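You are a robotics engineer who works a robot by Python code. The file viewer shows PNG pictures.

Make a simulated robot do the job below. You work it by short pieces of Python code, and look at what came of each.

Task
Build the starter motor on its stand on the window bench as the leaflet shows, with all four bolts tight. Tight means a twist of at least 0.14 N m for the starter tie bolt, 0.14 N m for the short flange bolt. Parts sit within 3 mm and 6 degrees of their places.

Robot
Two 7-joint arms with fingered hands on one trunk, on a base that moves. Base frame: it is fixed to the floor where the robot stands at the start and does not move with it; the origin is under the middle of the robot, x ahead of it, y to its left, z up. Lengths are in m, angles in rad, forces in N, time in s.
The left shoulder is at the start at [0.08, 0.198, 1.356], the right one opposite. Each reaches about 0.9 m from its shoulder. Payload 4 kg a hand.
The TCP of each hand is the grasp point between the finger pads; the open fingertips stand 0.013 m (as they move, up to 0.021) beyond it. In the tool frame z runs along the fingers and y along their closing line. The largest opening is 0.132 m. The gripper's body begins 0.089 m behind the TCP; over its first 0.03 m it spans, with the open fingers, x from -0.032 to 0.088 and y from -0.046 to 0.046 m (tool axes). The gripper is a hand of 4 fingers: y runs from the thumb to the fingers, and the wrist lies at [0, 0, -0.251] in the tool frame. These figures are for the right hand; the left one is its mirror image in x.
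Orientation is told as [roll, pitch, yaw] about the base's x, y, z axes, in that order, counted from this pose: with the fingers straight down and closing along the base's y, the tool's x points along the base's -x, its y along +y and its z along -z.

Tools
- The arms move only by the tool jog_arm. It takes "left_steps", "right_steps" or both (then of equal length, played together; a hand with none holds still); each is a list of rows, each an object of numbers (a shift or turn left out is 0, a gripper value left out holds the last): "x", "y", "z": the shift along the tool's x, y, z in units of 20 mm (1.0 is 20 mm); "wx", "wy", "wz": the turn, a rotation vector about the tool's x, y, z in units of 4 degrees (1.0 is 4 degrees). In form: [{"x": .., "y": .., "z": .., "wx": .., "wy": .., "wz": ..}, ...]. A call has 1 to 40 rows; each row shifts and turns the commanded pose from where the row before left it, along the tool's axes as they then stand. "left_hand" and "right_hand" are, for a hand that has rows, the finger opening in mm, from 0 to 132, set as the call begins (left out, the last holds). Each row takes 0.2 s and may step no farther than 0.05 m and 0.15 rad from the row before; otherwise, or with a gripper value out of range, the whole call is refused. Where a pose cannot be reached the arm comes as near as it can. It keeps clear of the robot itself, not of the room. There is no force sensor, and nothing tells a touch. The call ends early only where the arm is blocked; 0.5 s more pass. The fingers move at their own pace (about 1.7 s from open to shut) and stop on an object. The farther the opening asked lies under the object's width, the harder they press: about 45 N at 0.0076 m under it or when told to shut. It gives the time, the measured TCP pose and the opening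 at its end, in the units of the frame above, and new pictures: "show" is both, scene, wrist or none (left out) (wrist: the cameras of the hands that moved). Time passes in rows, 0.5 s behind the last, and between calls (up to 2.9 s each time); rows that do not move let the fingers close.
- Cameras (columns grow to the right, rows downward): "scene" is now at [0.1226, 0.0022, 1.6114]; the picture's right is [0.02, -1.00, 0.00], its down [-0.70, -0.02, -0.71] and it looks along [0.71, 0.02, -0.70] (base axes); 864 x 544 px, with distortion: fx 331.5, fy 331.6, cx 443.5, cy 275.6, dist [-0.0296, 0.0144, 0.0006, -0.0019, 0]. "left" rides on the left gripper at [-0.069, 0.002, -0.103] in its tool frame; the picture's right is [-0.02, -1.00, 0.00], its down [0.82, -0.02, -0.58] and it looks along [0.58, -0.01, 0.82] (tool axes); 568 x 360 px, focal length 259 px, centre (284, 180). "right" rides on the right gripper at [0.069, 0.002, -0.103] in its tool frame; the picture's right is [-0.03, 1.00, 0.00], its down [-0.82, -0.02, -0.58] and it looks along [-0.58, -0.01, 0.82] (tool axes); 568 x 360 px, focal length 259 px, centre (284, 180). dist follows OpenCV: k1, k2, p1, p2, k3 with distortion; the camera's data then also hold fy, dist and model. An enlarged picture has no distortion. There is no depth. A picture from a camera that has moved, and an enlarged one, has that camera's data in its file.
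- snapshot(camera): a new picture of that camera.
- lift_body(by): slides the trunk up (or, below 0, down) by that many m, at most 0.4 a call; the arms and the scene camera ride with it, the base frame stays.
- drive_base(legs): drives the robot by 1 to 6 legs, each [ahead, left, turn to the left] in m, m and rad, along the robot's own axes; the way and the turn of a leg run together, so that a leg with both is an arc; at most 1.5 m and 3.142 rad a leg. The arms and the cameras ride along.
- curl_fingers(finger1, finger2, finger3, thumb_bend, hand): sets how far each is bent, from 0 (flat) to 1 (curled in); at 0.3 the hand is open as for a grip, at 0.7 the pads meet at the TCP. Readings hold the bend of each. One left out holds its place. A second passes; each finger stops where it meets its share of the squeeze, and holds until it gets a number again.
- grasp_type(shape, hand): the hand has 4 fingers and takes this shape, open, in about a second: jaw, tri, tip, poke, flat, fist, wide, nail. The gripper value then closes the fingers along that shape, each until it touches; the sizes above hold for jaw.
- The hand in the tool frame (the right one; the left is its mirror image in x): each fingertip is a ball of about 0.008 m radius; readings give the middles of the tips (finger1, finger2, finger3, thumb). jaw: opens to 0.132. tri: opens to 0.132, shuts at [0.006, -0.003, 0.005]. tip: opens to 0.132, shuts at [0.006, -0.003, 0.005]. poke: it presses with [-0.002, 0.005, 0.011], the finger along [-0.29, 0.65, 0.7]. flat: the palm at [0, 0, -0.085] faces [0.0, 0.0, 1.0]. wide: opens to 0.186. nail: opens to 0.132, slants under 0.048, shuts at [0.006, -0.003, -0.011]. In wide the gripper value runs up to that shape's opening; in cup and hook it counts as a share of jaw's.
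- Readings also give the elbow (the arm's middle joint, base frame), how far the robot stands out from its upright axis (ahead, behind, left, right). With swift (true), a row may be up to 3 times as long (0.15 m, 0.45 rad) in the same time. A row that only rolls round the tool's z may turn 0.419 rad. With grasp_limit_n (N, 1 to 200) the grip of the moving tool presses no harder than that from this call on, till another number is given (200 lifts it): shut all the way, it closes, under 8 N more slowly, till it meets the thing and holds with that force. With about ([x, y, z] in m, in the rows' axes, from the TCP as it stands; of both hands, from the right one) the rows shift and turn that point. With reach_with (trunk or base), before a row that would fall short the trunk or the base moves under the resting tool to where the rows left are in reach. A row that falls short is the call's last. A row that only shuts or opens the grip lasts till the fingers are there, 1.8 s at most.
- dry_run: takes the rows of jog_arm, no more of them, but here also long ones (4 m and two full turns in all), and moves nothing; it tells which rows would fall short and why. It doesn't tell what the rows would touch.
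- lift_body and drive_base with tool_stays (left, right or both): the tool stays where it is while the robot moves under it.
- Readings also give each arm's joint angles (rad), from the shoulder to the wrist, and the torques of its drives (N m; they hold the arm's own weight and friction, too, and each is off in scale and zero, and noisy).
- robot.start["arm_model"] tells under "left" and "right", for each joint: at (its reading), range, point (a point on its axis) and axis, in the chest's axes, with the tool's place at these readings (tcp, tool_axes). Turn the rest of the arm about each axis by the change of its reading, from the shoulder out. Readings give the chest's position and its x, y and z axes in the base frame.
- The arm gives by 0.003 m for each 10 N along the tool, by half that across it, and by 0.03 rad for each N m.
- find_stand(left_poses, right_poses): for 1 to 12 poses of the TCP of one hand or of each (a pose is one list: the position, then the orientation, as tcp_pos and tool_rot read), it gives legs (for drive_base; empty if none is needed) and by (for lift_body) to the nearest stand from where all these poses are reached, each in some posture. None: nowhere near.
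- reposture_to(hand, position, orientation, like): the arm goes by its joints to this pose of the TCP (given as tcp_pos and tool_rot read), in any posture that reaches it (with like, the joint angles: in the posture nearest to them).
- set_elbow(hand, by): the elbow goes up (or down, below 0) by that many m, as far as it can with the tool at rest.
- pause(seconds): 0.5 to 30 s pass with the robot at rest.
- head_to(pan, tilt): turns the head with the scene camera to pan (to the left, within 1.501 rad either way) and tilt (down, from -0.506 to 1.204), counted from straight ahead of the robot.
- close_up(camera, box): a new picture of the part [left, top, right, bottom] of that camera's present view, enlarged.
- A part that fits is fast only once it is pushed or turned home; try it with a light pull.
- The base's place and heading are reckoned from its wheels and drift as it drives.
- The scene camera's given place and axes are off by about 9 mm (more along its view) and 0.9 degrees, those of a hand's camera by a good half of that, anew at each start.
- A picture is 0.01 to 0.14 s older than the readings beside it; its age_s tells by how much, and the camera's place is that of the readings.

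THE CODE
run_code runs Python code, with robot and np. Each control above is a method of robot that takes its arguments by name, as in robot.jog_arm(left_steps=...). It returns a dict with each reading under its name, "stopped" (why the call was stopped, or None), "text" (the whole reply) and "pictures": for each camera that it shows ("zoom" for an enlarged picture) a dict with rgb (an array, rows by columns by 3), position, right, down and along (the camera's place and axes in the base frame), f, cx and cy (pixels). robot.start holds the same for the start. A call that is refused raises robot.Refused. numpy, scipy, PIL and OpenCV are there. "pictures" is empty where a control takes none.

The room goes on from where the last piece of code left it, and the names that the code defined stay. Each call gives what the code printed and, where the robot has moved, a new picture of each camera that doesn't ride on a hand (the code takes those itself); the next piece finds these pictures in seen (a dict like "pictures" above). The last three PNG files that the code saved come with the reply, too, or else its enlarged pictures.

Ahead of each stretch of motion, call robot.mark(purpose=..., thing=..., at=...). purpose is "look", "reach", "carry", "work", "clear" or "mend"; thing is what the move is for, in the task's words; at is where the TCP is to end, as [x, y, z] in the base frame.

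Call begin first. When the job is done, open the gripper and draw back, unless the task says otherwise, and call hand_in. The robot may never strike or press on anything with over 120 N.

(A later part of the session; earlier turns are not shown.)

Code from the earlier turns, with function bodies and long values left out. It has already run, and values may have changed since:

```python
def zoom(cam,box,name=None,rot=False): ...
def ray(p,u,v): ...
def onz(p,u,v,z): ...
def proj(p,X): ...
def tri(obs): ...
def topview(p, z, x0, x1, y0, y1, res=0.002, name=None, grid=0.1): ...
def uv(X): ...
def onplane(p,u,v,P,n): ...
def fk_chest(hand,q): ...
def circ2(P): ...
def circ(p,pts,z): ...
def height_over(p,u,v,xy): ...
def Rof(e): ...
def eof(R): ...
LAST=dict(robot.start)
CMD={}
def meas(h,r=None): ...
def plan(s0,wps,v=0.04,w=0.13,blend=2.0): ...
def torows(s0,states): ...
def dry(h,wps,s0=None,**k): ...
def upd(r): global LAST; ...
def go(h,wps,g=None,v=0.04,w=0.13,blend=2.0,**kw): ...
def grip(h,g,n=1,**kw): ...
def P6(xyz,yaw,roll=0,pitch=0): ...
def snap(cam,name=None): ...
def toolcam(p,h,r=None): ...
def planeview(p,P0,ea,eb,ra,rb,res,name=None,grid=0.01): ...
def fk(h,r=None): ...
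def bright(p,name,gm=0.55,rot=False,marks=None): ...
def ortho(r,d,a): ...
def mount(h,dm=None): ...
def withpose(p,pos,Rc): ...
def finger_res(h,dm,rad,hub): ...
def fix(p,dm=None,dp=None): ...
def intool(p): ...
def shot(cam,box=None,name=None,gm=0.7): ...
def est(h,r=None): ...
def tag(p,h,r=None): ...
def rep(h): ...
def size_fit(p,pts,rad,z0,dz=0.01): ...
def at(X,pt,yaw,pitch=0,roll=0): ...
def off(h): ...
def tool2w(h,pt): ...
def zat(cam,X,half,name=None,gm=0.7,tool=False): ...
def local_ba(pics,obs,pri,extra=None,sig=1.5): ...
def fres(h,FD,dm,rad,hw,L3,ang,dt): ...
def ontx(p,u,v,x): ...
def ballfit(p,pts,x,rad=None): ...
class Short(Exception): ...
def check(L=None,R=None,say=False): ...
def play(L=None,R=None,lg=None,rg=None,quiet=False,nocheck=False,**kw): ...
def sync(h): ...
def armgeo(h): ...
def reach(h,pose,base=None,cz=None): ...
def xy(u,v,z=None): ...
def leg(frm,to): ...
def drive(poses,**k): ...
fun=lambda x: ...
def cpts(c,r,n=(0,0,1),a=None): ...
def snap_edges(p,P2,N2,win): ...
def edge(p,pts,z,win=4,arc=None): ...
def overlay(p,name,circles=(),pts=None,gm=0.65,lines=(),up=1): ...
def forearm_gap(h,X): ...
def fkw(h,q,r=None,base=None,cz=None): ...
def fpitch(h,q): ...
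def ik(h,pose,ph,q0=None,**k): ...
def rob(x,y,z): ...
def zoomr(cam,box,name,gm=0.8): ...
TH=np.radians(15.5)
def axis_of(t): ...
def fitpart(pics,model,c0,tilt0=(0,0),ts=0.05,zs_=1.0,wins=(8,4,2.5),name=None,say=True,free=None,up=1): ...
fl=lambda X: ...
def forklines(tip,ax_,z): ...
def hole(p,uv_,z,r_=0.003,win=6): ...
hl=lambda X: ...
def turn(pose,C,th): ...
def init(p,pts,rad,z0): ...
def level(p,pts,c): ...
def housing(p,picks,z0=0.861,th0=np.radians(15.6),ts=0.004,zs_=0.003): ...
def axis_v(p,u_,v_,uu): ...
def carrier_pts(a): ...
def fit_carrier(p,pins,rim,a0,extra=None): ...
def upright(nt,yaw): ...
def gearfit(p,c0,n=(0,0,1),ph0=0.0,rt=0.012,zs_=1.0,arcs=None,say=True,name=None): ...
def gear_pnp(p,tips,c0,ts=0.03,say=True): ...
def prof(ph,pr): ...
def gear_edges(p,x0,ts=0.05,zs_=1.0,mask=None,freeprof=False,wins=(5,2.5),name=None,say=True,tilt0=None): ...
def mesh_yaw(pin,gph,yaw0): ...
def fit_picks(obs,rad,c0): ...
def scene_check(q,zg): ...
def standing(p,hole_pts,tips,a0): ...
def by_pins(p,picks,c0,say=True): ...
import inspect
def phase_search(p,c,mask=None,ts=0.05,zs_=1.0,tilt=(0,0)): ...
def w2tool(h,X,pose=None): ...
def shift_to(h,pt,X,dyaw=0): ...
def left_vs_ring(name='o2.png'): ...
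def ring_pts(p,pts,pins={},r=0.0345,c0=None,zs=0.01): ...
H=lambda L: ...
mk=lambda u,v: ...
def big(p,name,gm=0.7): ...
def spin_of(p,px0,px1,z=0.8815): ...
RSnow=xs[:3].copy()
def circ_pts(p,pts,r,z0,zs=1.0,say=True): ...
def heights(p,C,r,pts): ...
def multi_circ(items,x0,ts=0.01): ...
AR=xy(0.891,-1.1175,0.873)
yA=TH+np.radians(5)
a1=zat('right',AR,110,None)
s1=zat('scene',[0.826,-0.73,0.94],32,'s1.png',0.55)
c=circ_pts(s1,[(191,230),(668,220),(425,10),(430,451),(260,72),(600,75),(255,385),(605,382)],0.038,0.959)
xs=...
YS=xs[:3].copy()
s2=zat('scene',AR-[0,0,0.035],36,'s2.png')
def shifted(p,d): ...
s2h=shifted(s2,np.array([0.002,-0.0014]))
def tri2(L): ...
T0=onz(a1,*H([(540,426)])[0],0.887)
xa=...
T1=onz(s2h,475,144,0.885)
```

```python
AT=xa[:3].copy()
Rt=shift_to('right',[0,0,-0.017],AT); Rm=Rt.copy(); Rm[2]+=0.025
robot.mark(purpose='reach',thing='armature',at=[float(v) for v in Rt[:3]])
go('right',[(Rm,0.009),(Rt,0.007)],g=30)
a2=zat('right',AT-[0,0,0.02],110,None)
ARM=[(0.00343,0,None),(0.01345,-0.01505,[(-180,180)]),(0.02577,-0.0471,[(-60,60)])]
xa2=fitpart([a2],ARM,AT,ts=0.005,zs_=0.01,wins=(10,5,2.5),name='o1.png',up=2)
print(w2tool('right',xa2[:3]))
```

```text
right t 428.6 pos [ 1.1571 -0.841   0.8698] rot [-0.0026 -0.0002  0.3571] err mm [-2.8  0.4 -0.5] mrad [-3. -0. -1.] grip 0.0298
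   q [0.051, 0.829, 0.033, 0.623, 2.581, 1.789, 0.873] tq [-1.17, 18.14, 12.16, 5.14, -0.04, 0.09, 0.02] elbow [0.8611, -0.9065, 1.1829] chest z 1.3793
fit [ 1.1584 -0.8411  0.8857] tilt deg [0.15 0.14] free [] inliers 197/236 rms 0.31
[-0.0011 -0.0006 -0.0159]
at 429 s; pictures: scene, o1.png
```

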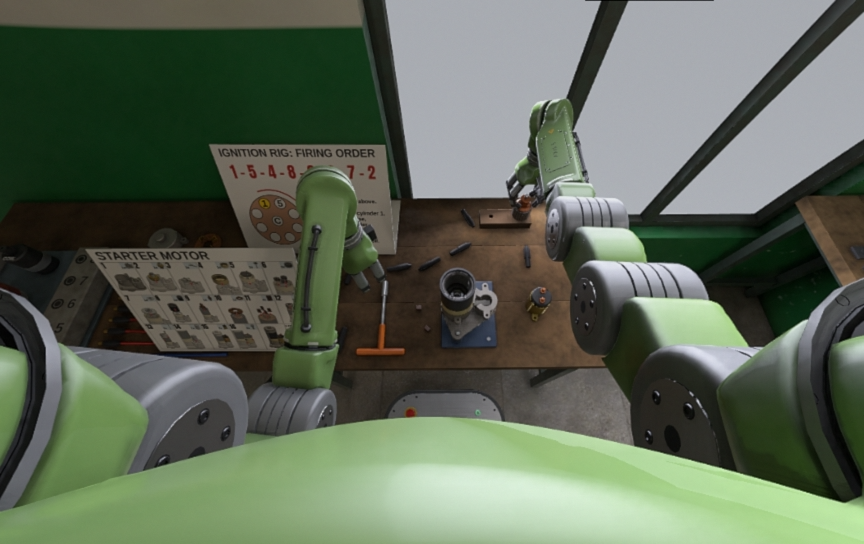

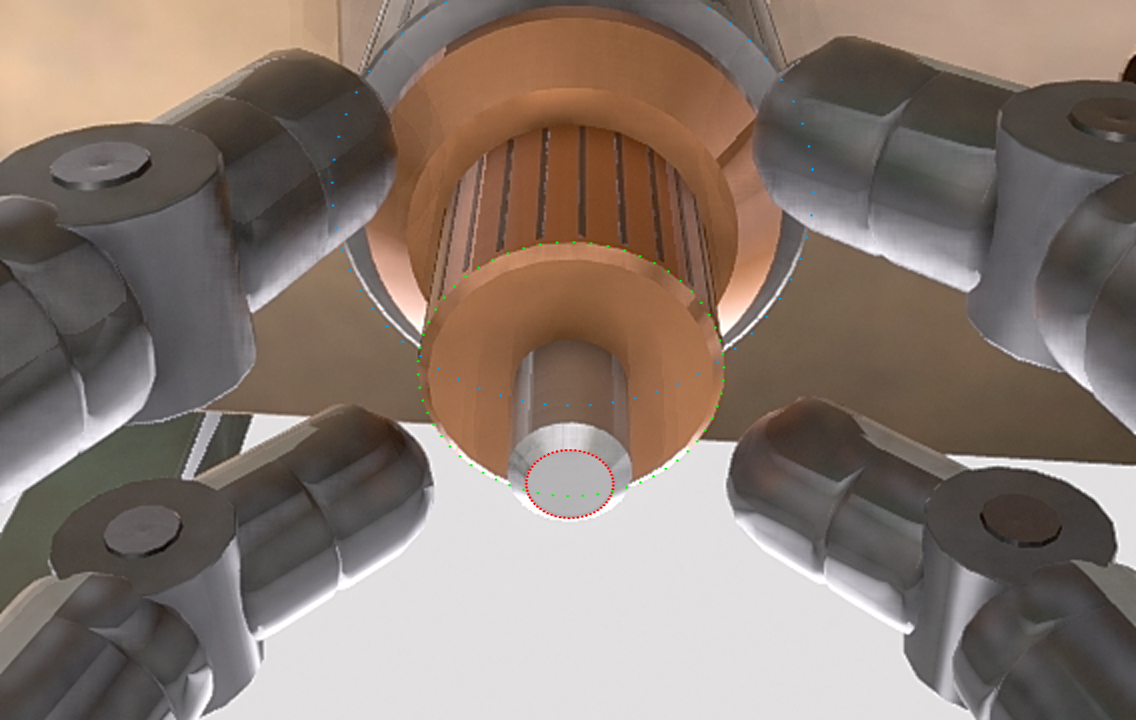

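```python
Rt=CMD['right'].copy(); Rt[:2]+=0.0006*np.array([np.cos(yA),np.sin(yA)]); Rt[2]-=0.001
robot.mark(purpose='reach',thing='armature',at=[float(v) for v in Rt[:3]])
play(R=np.array([Rt]*4),rg=0,grasp_limit_n=30)
print(LAST['right_fingertips'])
Rt=CMD['right'].copy(); Rt[2]+=0.016
robot.mark(purpose='carry',thing='armature',at=[float(v) for v in Rt[:3]])
go('right',[Rt],v=0.004)
print(LAST['right_fingertips'])
a3=zat('right',[0,0,0.0],110,None,tool=True)
ARM2=[(0.00343,0,None),(0.005,-0.0015,[(-90,90)]),(0.01345,-0.01505,[(-180,180)])]
xa3=fitpart([a3],ARM2,tool2w('right',[0,0,-0.017]),ts=0.05,zs_=0.01,wins=(10,5,2.5),name='o1.png',up=2)
print(w2tool('right',xa3[:3]))
s2=zat('scene',AR-[0,0,0.045],36,'s2.png')
```

```text
right t 429.9 pos [ 1.1581 -0.8405  0.8688] rot [-0.0022 -0.0009  0.3571] err mm [-2.4  0.6 -0.5] mrad [-2. -1. -1.] grip 0.0
   q [0.051, 0.838, 0.026, 0.614, 2.587, 1.778, 0.878] tq [-1.01, 17.72, 11.86, 4.89, 0.14, 0.13, -0.01] elbow [0.8626, -0.906, 1.1839] chest z 1.3793
[[0.0191, 0.0087, 0.0063], [-0.0178, 0.009, 0.0062], [-0.0178, -0.0089, 0.0056], [0.0189, -0.0077, 0.0058]]
right t 431.5 pos [ 1.1589 -0.8406  0.8853] rot [-0.003  -0.001   0.3563] err mm [-1.6  0.5 -0. ] mrad [-3. -1. -1.] grip 0.0
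   q [0.051, 0.801, 0.079, 0.66, 2.546, 1.862, 0.84] tq [-1.11, 17.47, 12.33, 4.87, -0.01, 0.11, -0.02] elbow [0.8575, -0.9084, 1.1843] chest z 1.3794
[[0.0181, 0.0064, 0.0033], [-0.0184, 0.0048, 0.0043], [-0.0178, -0.0041, 0.0035], [0.0185, -0.0033, 0.0047]]
fit [ 1.159  -0.8409  0.9034] tilt deg [1.86 2.39] free [] inliers 112/197 rms 0.54
[ 0.     -0.0003 -0.0182]
at 432 s; pictures: scene, o1.png, s2.png
```

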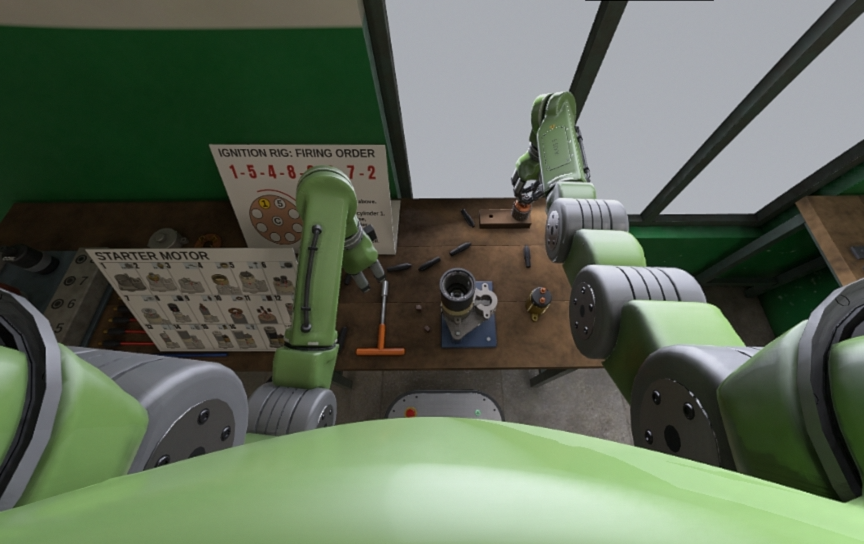

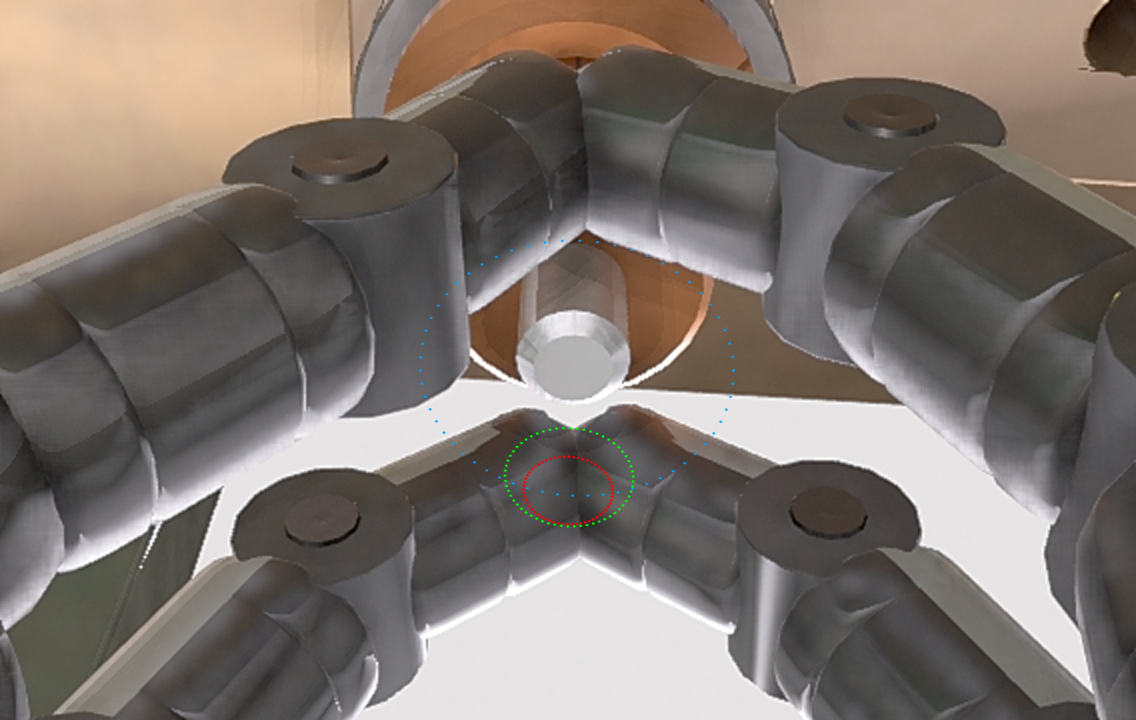

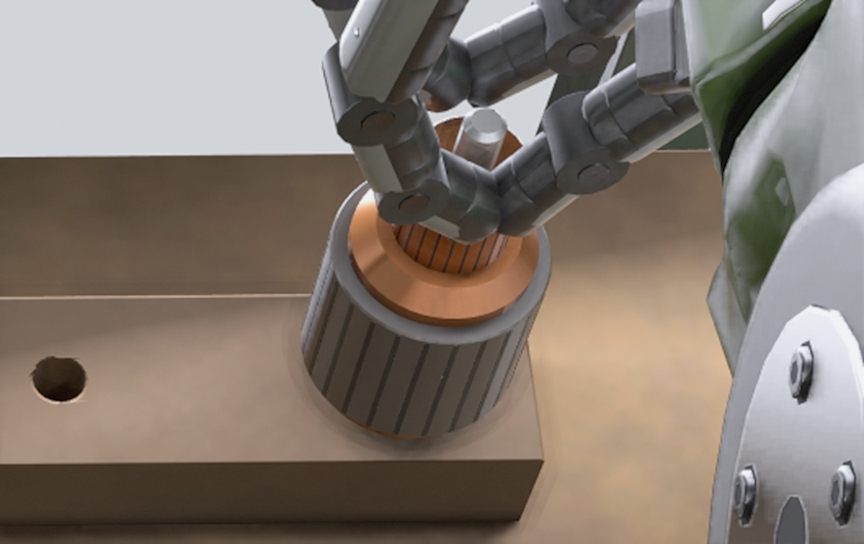

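```python
AT=np.array([1.1586,-0.8411,0.886])
xa3=fitpart([a3],[(0.00343,0,None),(0.005,-0.0015,[(-90,90)]),(0.01345,-0.01505,[(100,260)])],onz(a3,286.5,183,0.886),ts=0.002,zs_=0.001,wins=(5,2.5))
AT=xa3[:3].copy()
Rt=shift_to('right',[-0.018,0,-0.017],AT); Rm=Rt.copy(); Rm[2]=CMD['right'][2]-0.001
robot.mark(purpose='mend',thing='armature',at=[float(v) for v in Rt[:3]])
R0=CMD['right'].copy()
Rs=np.vstack([[R0]*2,plan(R0,[(Rm,0.007),(Rt,0.006)])])
play(R=Rs,rg=37)
a2=zat('right',AT-[0,0,0.02],110,None)
xa2=fitpart([a2],ARM,AT,ts=0.005,zs_=0.01,wins=(8,4,2.5),name='o1.png',up=2)
print(w2tool('right',xa2[:3]))
```

```text
fit [ 1.1588 -0.8406  0.8866] tilt deg [0.02 0.01] free [] inliers 200/229 rms 0.26
right t 434.5 pos [ 1.1416 -0.8463  0.8695] rot [-0.0022 -0.0013  0.3569] err mm [-1.9  1.1 -0.1] mrad [-2. -1. -1.] grip 0.0374
   q [0.054, 0.695, 0.12, 0.745, 2.534, 1.89, 0.822] tq [-1.41, 16.6, 11.88, 5.33, 0.0, 0.01, -0.01] elbow [0.8416, -0.9124, 1.1618] chest z 1.3793
fit [ 1.1586 -0.8403  0.886 ] tilt deg [0.01 0.26] free [] inliers 208/250 rms 0.34
[-0.0181 -0.0004 -0.0164]
at 435 s; pictures: scene, o1.png
```

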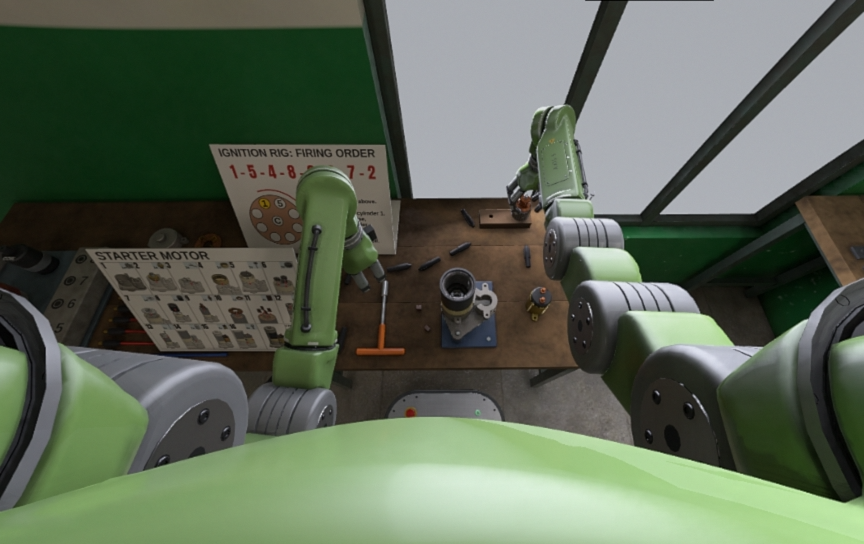

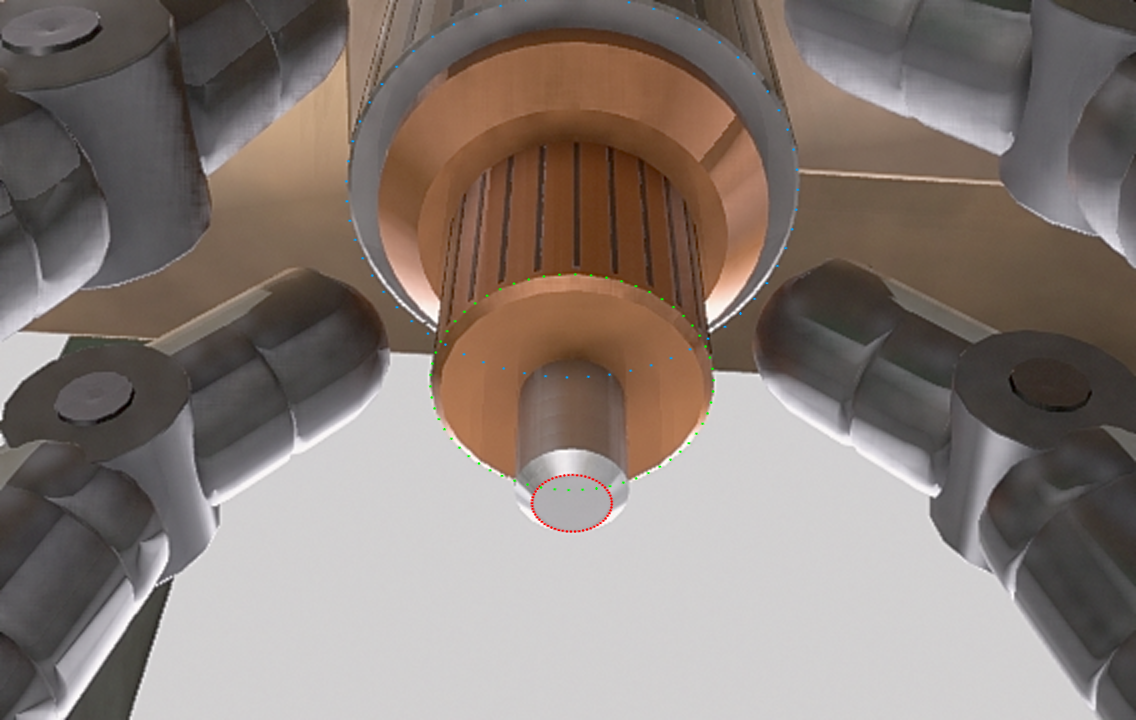

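```python
robot.mark(purpose='reach',thing='armature',at=[float(v) for v in CMD['right'][:3]])
Rt=CMD['right'].copy(); Rt[2]-=0.001
play(R=np.array([Rt]*6),rg=0,grasp_limit_n=40)
print(LAST['right_fingertips'])
Rt=CMD['right'].copy(); Rt[2]+=0.012
robot.mark(purpose='carry',thing='armature',at=[float(v) for v in Rt[:3]])
go('right',[Rt],v=0.003)
print(LAST['right_fingertips'])
a3=zat('right',[-0.018,0,0.0],110,None,tool=True); big(a3,'a3.png')
s2=zat('scene',AR-[0,0,0.045],36,'s2.png')
```

```text
right t 436.2 pos [ 1.1419 -0.847   0.8692] rot [-0.0031 -0.0018  0.3567] err mm [-1.6  0.4  0.5] mrad [-3. -2. -1.] grip 0.0099
   q [0.056, 0.695, 0.119, 0.745, 2.534, 1.887, 0.822] tq [-0.76, 17.08, 11.76, 5.12, 0.04, 0.02, 0.01] elbow [0.8426, -0.9128, 1.1585] chest z 1.3793
[[0.018, 0.0088, 0.0052], [-0.0175, 0.0214, 0.0058], [-0.0182, -0.0208, 0.0051], [0.0182, -0.0076, 0.0052]]
right t 437.9 pos [ 1.1405 -0.848   0.8784] rot [-0.0019  0.0026  0.3571] err mm [-3.  -0.7 -2.3] mrad [-2.  3. -1.] grip 0.0064
   q [0.056, 0.674, 0.15, 0.768, 2.508, 1.941, 0.794] tq [-0.87, 20.89, 14.93, 7.1, -0.01, -0.05, 0.01] elbow [0.8372, -0.9128, 1.1591] chest z 1.3798
[[0.0186, 0.0046, 0.0036], [-0.0179, 0.0165, 0.0049], [-0.0176, -0.0175, 0.0034], [0.0185, -0.0032, 0.0042]]
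at 439 s; pictures: scene, a3.png, s2.png
```

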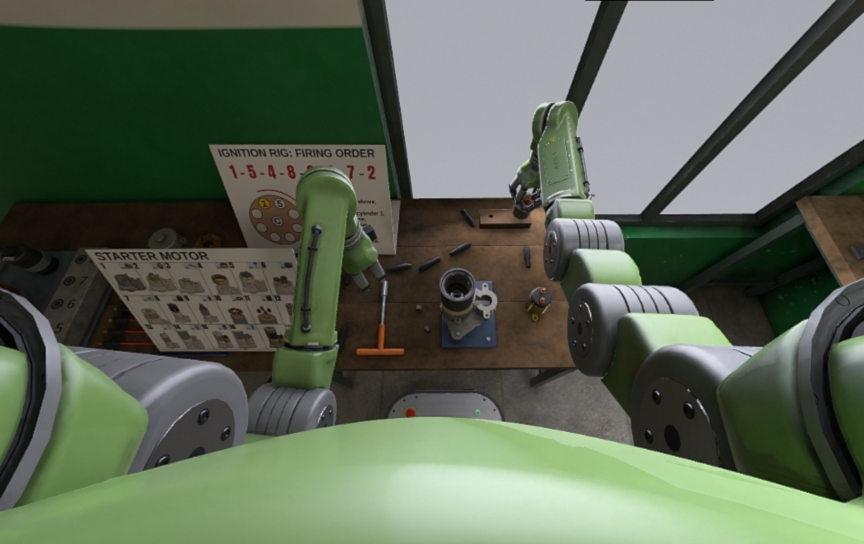

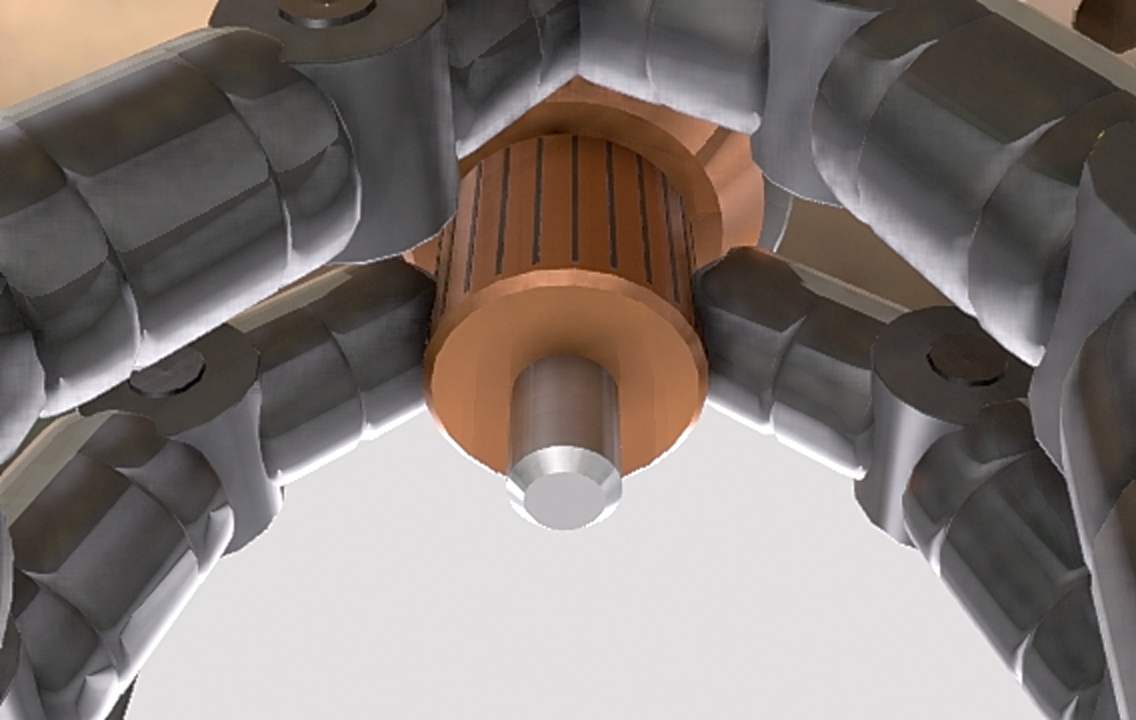

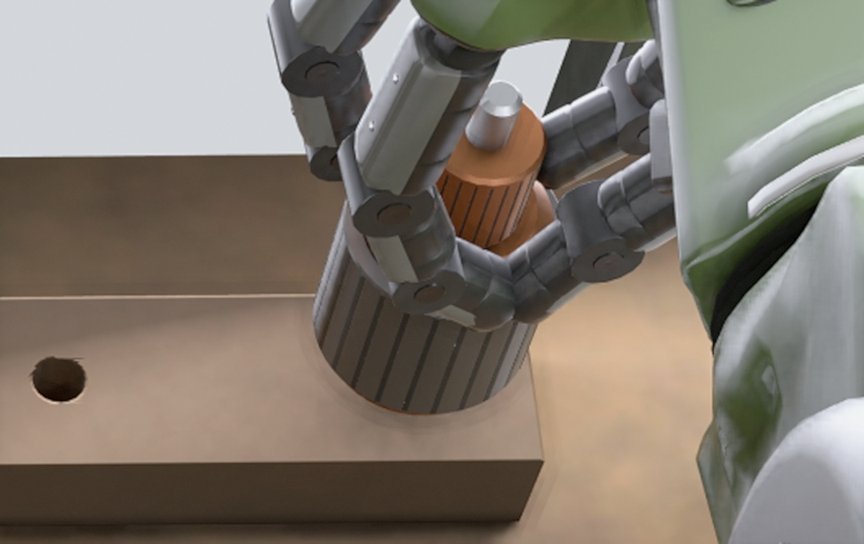

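```python
b0=np.array(LAST['robot x, y, heading']); U=np.array([np.cos(TH),np.sin(TH)]); V=np.array([-U[1],U[0]])
for d in (0.08,0.12,0.16):
    b=np.r_[b0[:2]-d*U,b0[2]]
    print(d,[(cz,[reach('right',P6(xy(0.585,-0.933,z),TH+0.26),base=b,cz=cz)[2] for z in (1.09,0.98)]) for cz in (1.38,1.42)])
print(LAST['trunk travel left (down, up)'])
xa3=fitpart([a3],[(0.00343,0,None),(0.005,-0.0015,[(-90,90)]),(0.01345,-0.01505,[(-180,180)]),(0.01345,-0.0365,[(-60,60)])],onz(a3,282,249,0.894),ts=0.05,zs_=0.01,wins=(6,2.5),name='o1.png',up=2,free=[(3,1)]); print(w2tool('right',xa3[:3]))
```

```text
0.08 [(1.38, [None, (8, 20)]), (1.42, [(20, 20), (1, 20)])]
0.12 [(1.38, [None, (4, 20)]), (1.42, [(16, 20), (-3, 20)])]
0.16 [(1.38, [(16, 20), (-2, 20)]), (1.42, [(10, 20), (-8, 20)])]
[-0.789, 0.051]
fit [ 1.1582 -0.8421  0.896 ] tilt deg [0.12 0.6 ] free [-35.67] inliers 274/322 rms 0.35
[-0.0186 -0.0006 -0.0177]
at 439 s; pictures: o1.png
```

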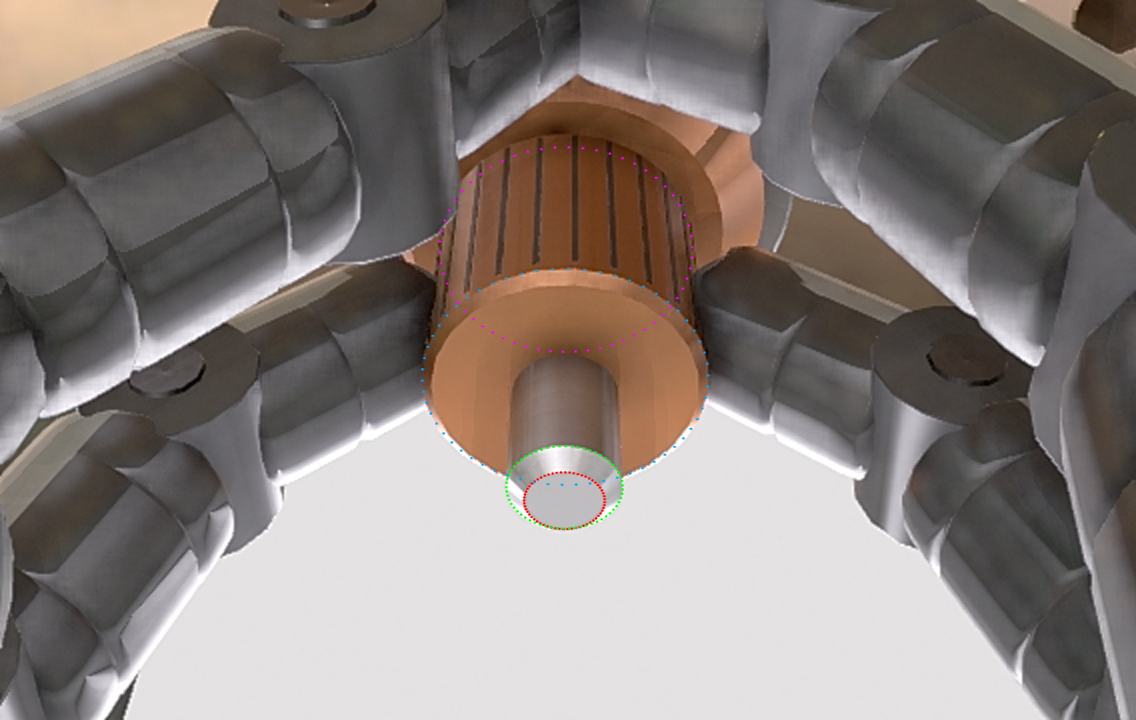

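```python
Atool=w2tool('right',xa3[:3])
yA2=TH+np.radians(12)
YH=np.array([0.8280,-0.7305,0.9595])
hovA=at(YH+[0,0,0.015+0.126],Atool,yA2); hovA-=np.r_[-0.002,0.0005,-0.002,-0.003,0,0]
print(hovA)
pre=hovA.copy(); pre[:2]+=0.16*U; pre[2]-=0.04
r1=CMD['right'].copy(); r1[2]+=0.035
r2=CMD['right'].copy(); r2[2]+=0.075; r2[:2]+=0.1*(pre[:2]-r2[:2])
Rs=plan(CMD['right'],[(r1,0.009),(r2,0.02),(pre,0.028)],blend=3)
robot.mark(purpose='carry',thing='armature',at=[float(v) for v in hovA[:3]])
play(R=Rs)
print(LAST['right_fingertips'])
s2=zat('scene',tool2w('right',[-0.018,0,0.05]),60,'s2.png')
a3=zat('right',[-0.018,0,0.0],110,None,tool=True)
ARM3=[(0.00343,0,None),(0.005,-0.0015,[(-90,90)]),(0.01345,-0.01505,[(-180,180)])]
xa4=fitpart([a3],ARM3,tool2w('right',Atool),ts=0.05,zs_=0.01,wins=(6,2.5),name='o1.png',up=2); print(w2tool('right',xa4[:3]))
```

```text
[ 0.8132 -0.739   1.0848  0.003   0.      0.48  ]
right t 443.5 pos [ 0.9636 -0.6952  1.041 ] rot [-0.0006  0.0035  0.4791] err mm [-3.8  1.  -3.8] mrad [-4.  3. -1.] grip 0.0064
   q [-0.363, 0.017, 1.162, 0.883, 1.827, 2.88, 0.412] tq [-0.7, 15.23, 15.8, 7.21, 0.05, -0.01, 0.02] elbow [0.7312, -0.8641, 1.1803] chest z 1.3799
[[0.0186, 0.0046, 0.0036], [-0.0179, 0.0165, 0.0049], [-0.0176, -0.0175, 0.0034], [0.0185, -0.0032, 0.0042]]
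fit [ 0.9803 -0.6872  1.0586] tilt deg [0.1  0.81] free [] inliers 211/245 rms 0.43
[-0.0185 -0.0005 -0.0177]
at 445 s; pictures: scene, s2.png, o1.png
```

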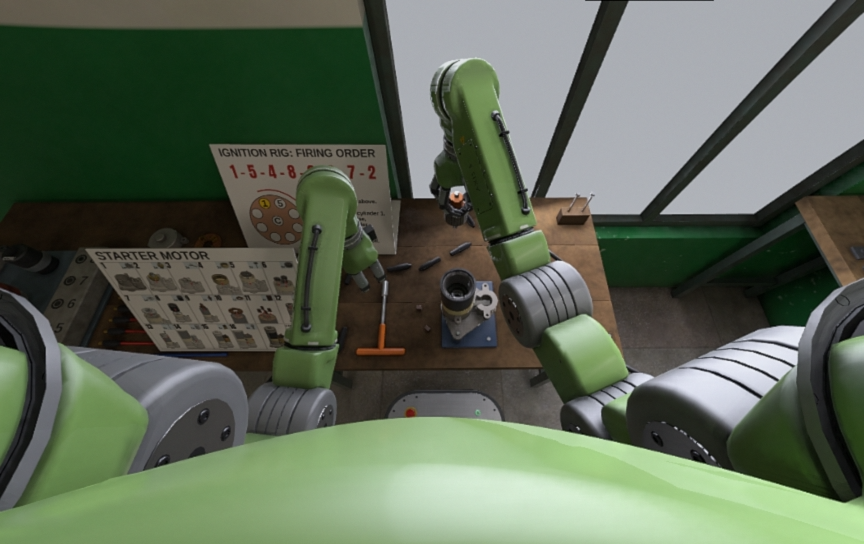

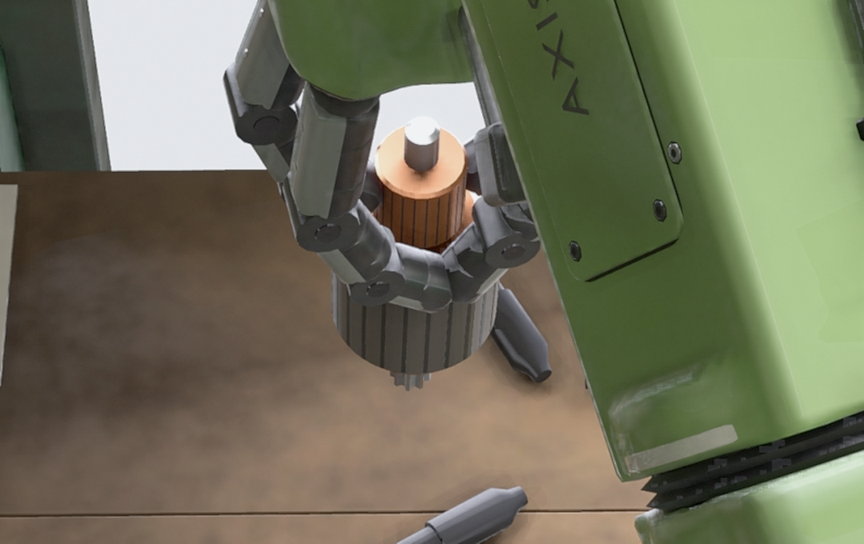

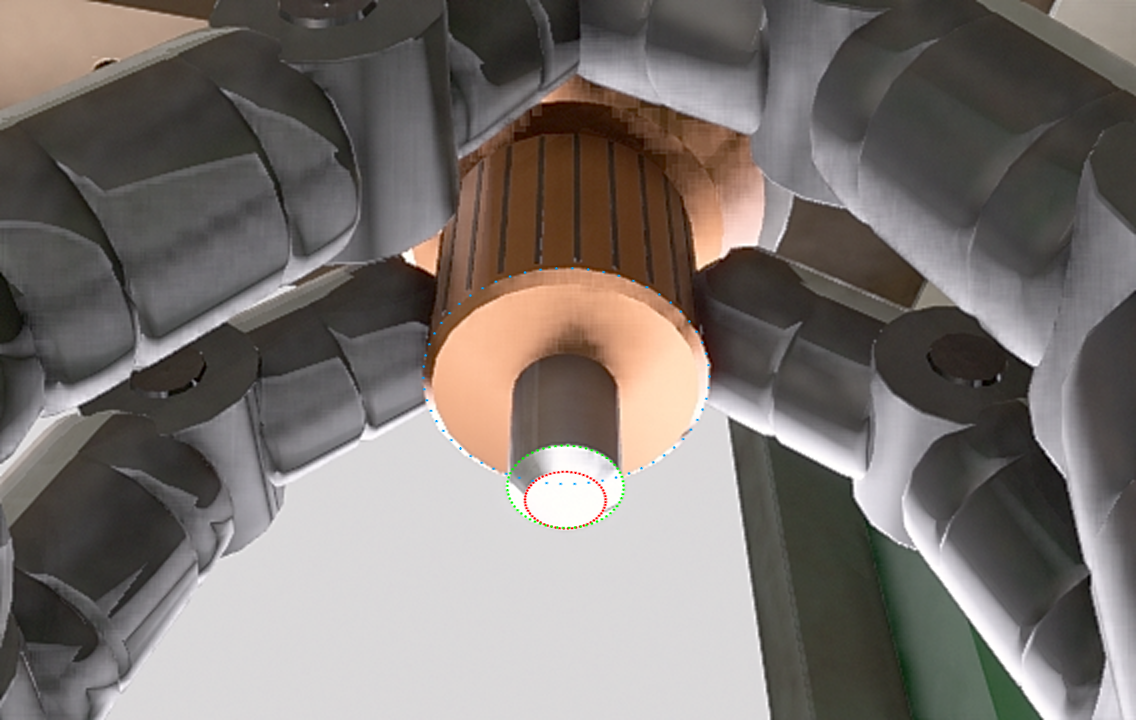

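```python
Tp=onz(s2,422,128,xa4[2]); print(Tp, xa4[:3]-Tp)
print('core bottom',heights(s2,Tp,0.0258,[(415,374),(360,357),(470,358)]),'sun',heights(s2,Tp,0.006,[(412,389)]), 'sun width',np.linalg.norm(onz(s2,390,378,Tp[2]-0.12)-onz(s2,432,378,Tp[2]-0.12)))
robot.mark(purpose='carry',thing='armature',at=[float(v) for v in hovA[:3]])
upd(robot.lift_body(by=0.042)); sync('left'); sync('right')
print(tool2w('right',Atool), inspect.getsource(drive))
```

```text
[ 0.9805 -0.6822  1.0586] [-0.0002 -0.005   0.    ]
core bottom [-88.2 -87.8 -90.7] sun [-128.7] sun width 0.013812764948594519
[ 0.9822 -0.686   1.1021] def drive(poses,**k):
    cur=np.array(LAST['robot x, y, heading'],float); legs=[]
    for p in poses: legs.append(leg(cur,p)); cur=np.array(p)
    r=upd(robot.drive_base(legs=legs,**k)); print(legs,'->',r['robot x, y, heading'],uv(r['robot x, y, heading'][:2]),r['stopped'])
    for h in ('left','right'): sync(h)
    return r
at 446 s; pictures: scene
```

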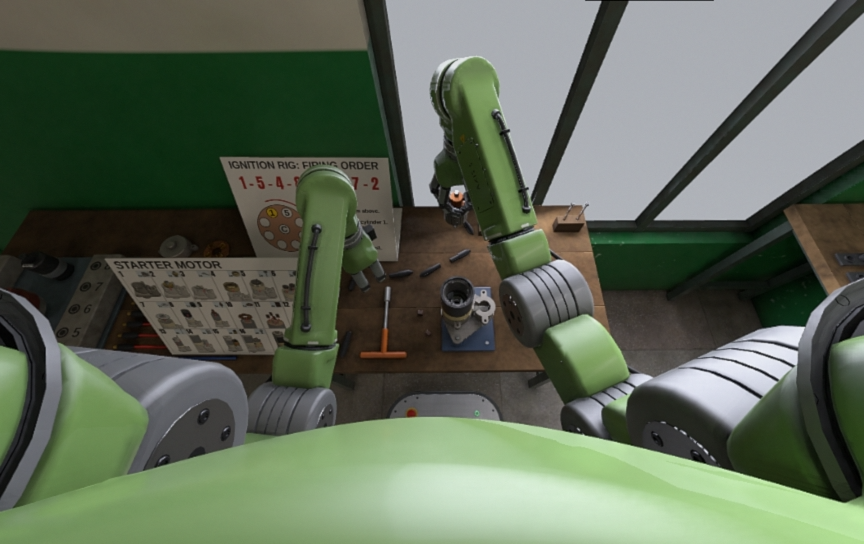

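```python
b0=np.array(LAST['robot x, y, heading'])
drive([np.r_[b0[:2]-0.16*U,b0[2]]])
rep('right'); print(tool2w('right',Atool),LAST['right_fingertips'])
a4=shot('right',[190,20,378,139.2],None); big(a4,'a4.png',0.55)
s3=zat('scene',[0.826,-0.73,0.99],50,'s3.png',0.55)
```

```text
[[-0.1599990053677356, -0.0005641642804231529, 0.0]] -> [0.3045, -0.8384, 0.268] [ 0.0694 -0.8893] None
right t 450.1 pos [ 0.8072 -0.7399  1.0839] rot [-0.0006  0.0007  0.4773] err mm [0. 0. 0.] mrad [0. 0. 0.] grip 0.0064
   q [-0.361, 0.012, 1.185, 0.859, 1.855, 2.852, 0.436] tq [-0.3, 15.48, 15.91, 6.5, 0.08, -0.14, 0.11] elbow [0.5793, -0.9094, 1.2242] chest z 1.4198
[ 0.824  -0.7319  1.1015] [[0.0186, 0.0046, 0.0036], [-0.0179, 0.0165, 0.0049], [-0.0176, -0.0175, 0.0034], [0.0185, -0.0032, 0.0042]]
at 451 s; pictures: scene, a4.png, s3.png
```

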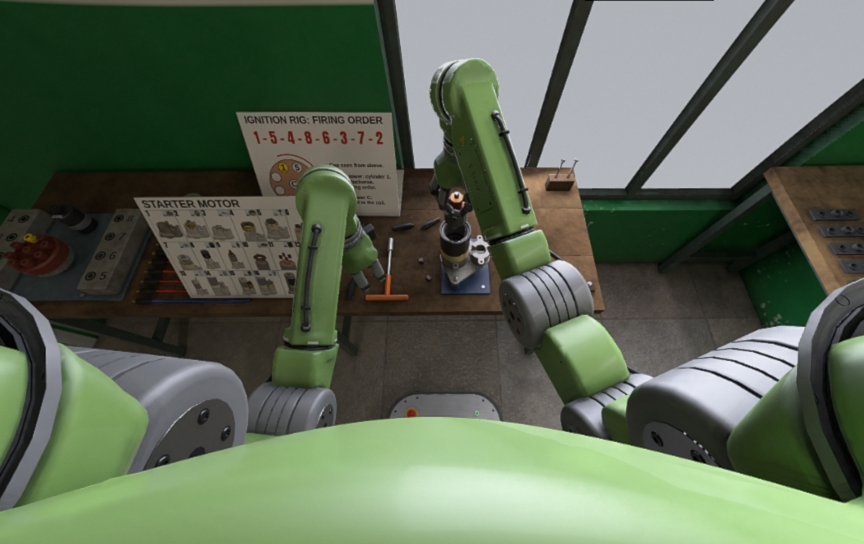

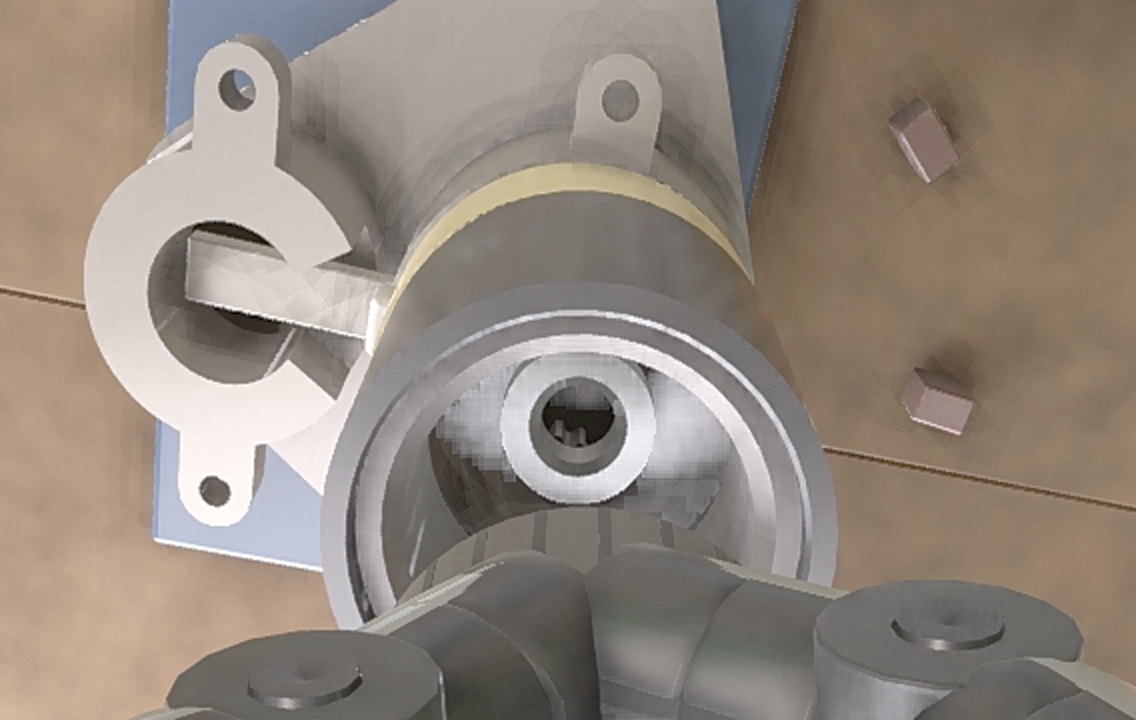

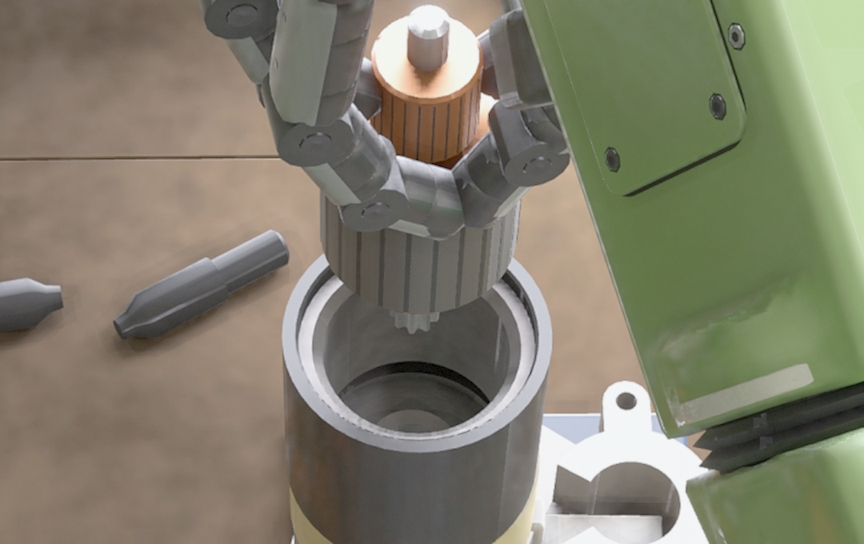

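```python
c=circ_pts(a4,H([(322,540),(837,535),(578,281),(400,360),(760,358),(345,440),(812,440),(335,620)]),0.038,0.9595,zs=0.002)
xY=fitpart(a4,[(0.038,0,[(-105,105)]),(0.014,-0.065,None),(0.009,-0.065,None),(0.038,-0.069,[(-45,45)]),(0.038,-0.099,[(-45,45)])],c,ts=0.002,zs_=0.01,wins=(4,2),name='o1.png',up=2)
a3=zat('right',[-0.018,0,0.0],110,None,tool=True)
ARM4=ARM3+[(0.0258,-0.088,[(-35,35)])]
xa5=fitpart([a3],ARM3,tool2w('right',Atool),ts=0.05,zs_=0.01,wins=(6,2.5))
x=multi_circ([(a4,H([(575,507),(520,514),(470,535),(440,556),(640,511),(690,530),(720,551)]),0.0258,-0.088)],xa5,ts=1e-6) if False else None
cb=circ_pts(a4,H([(575,507),(520,514),(470,535),(440,556),(640,511),(690,530),(720,551)]),0.0258,xa5[2]-0.088,zs=1e-5)
print('top-yoke',(xa5[:3]-xY[:3])*1000,'core bottom - yoke',(cb-xY[:3])*1000)
```

```text
circle [ 0.8254 -0.7312  0.9574] [-0.02  0.15  0.67 -0.27  0.04 -0.4  -0.56  0.24]
fit [ 0.8245 -0.7318  0.9595] tilt deg [-0.   -0.01] free [] inliers 337/363 rms 0.38
fit [ 0.8236 -0.7321  1.1019] tilt deg [ 0.47 -0.14] free [] inliers 222/254 rms 0.42
circle [ 0.8238 -0.7315  1.0139] [-0.1   0.07  0.01 -0.07  0.16  0.08 -0.17]
top-yoke [ -0.8889  -0.2189 142.3728] core bottom - yoke [-0.6569  0.3483 54.3728]
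at 453 s; pictures: o1.png
```

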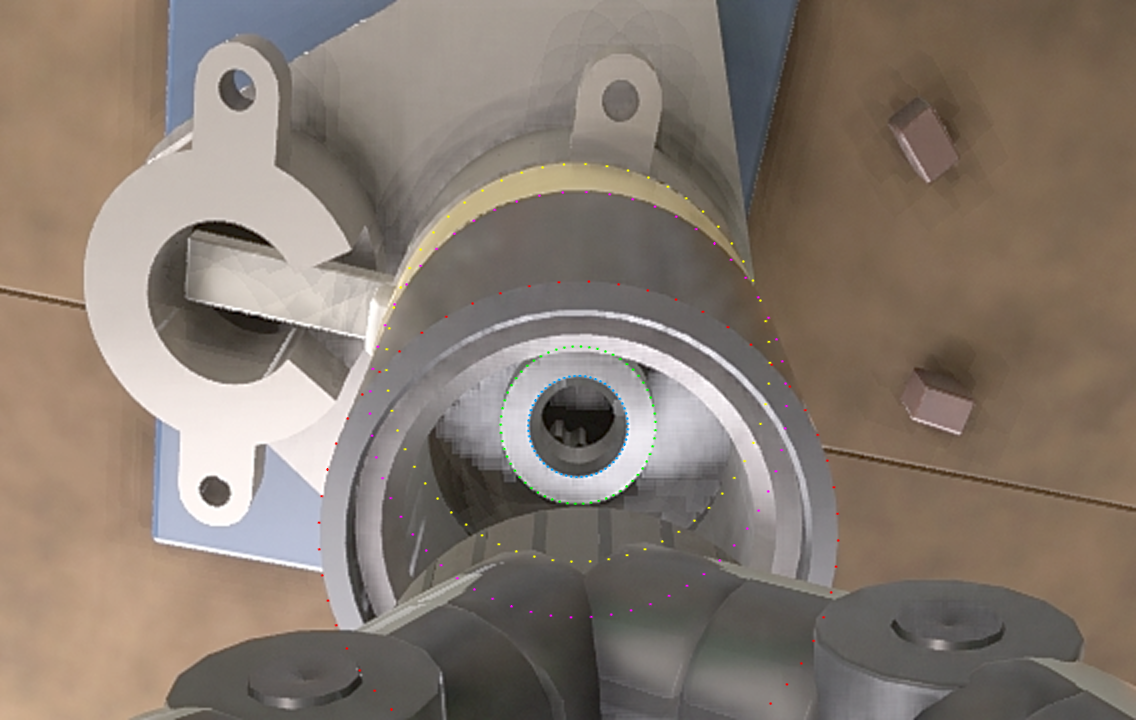

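```python
YH=xY[:3].copy()
Acb=w2tool('right',cb); Atool=w2tool('right',xa5[:3]); print(Atool,Acb)
Rt=shift_to('right',Acb,YH+[0,0,0.002])
robot.mark(purpose='carry',thing='armature',at=[float(v) for v in Rt[:3]])
go('right',[Rt],v=0.01)
a4=shot('right',[190,40,378,159.2],None)
xY=fitpart(a4,[(0.038,0,[(-60,60)]),(0.038,-0.069,[(-45,45)]),(0.038,-0.099,[(-45,45)])],YH,ts=0.002,zs_=0.0005,wins=(6,2.5),name='o1.png',up=2)
print((tool2w('right',Acb)-xY[:3])*1000,(tool2w('right',Atool)-xY[:3])*1000)
s3=zat('scene',[0.826,-0.73,0.98],40,'s3.png',0.55)
```

```text
[-0.0182 -0.0006 -0.018 ] [-0.0187 -0.0001  0.07  ]
right t 455.5 pos [ 0.8114 -0.7387  1.0306] rot [-0.0012  0.0079  0.4785] err mm [ 3.6  1.5 -0.9] mrad [-1.  7.  1.] grip 0.0064
   q [-0.36, 0.01, 1.009, 0.935, 2.101, 2.569, 0.681] tq [-0.93, 14.98, 15.97, 7.43, 0.09, -0.1, 0.07] elbow [0.5733, -0.9111, 1.2019] chest z 1.4275
fit [ 0.8241 -0.7318  0.9595] tilt deg [-0.01 -0.01] free [] inliers 23/47 rms 0.44
[3.5169 1.2328 0.9957] [ 3.8152  1.0037 88.997 ]
at 457 s; pictures: scene, o1.png, s3.png
```

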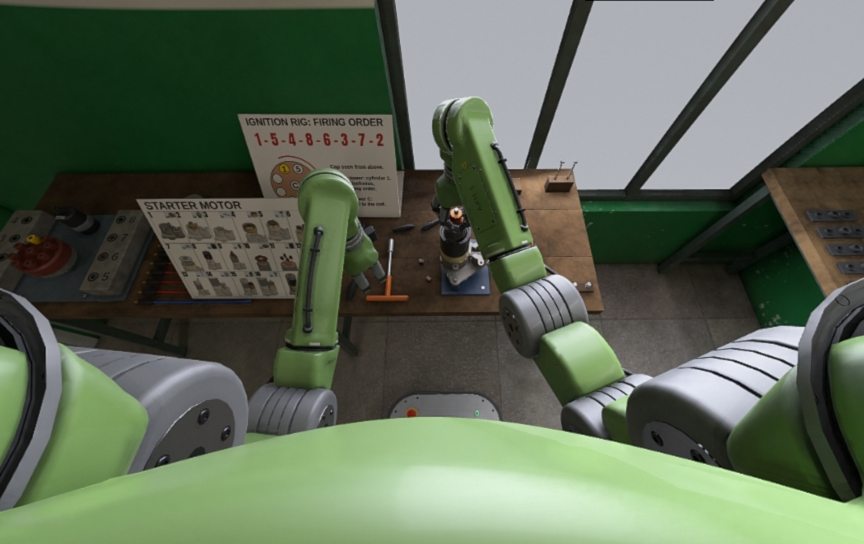

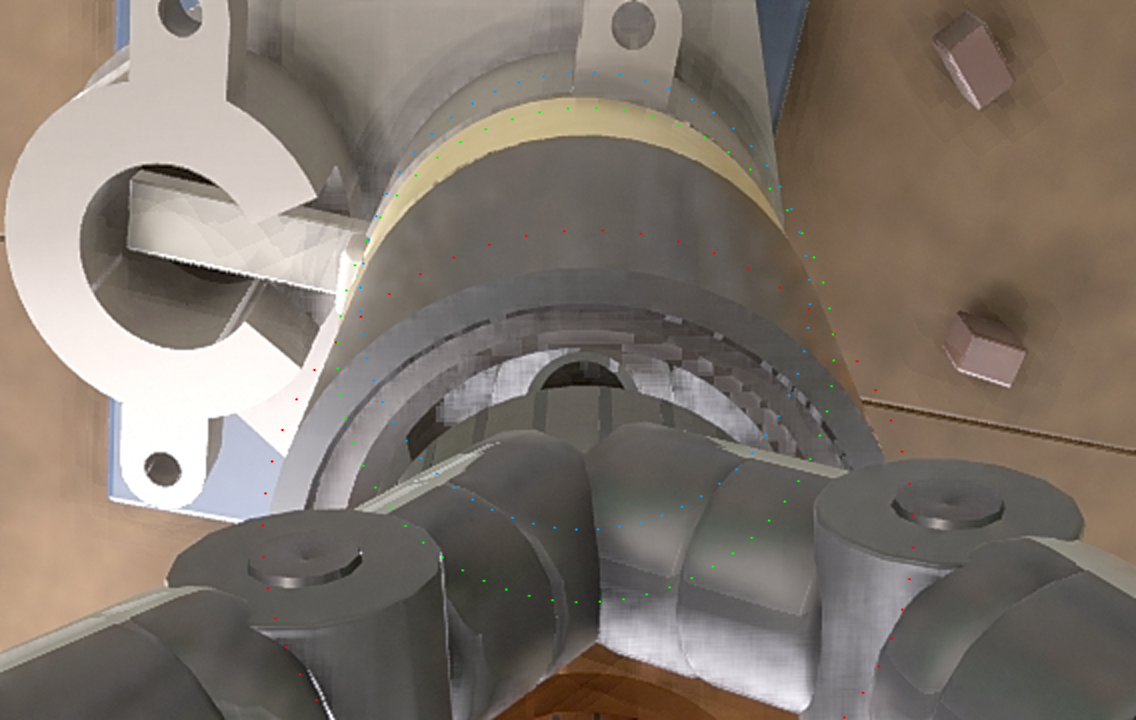

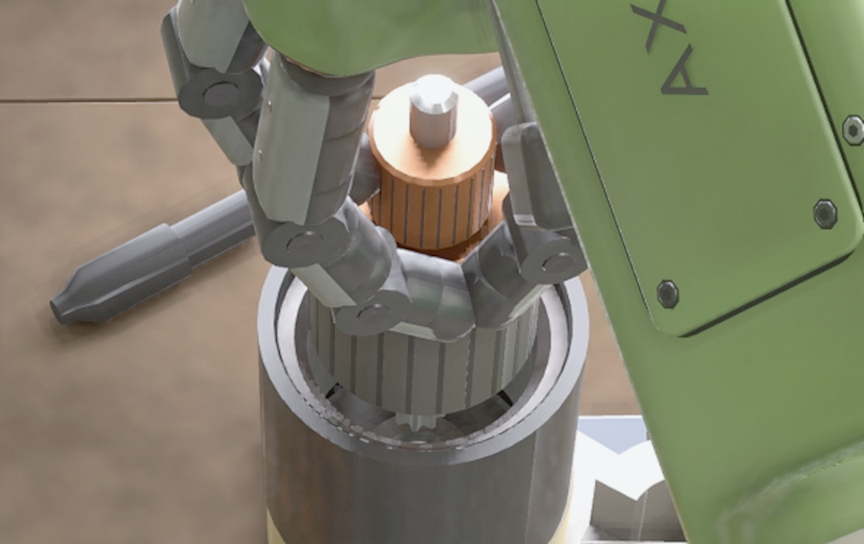

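```python
print(LAST['robot x, y, heading'])
c=circ_pts(a4,H([(578,268),(430,302),(330,385),(275,490),(740,305),(830,375),(883,460)]),0.038,0.9595,zs=0.0005)
xY=fitpart(a4,[(0.038,0,[(-60,60)]),(0.038,-0.069,[(-45,45)]),(0.038,-0.099,[(-45,45)])],c,ts=0.002,zs_=0.001,wins=(4,2.5),name='o1.png',up=2)
print((tool2w('right',Acb)-xY[:3])*1000,(tool2w('right',Atool)-xY[:3])*1000)
```

```text
[0.3047, -0.8383, 0.268]
circle [ 0.8278 -0.7305  0.9591] [ 0.05  0.25 -0.13 -0.22  0.03 -0.1  -0.15]
fit [ 0.8277 -0.7306  0.9594] tilt deg [-0.06  0.06] free [] inliers 84/98 rms 0.50
[-0.0847 -0.0006  1.104 ] [ 0.2135 -0.2297 89.1053]
at 457 s; pictures: o1.png
```

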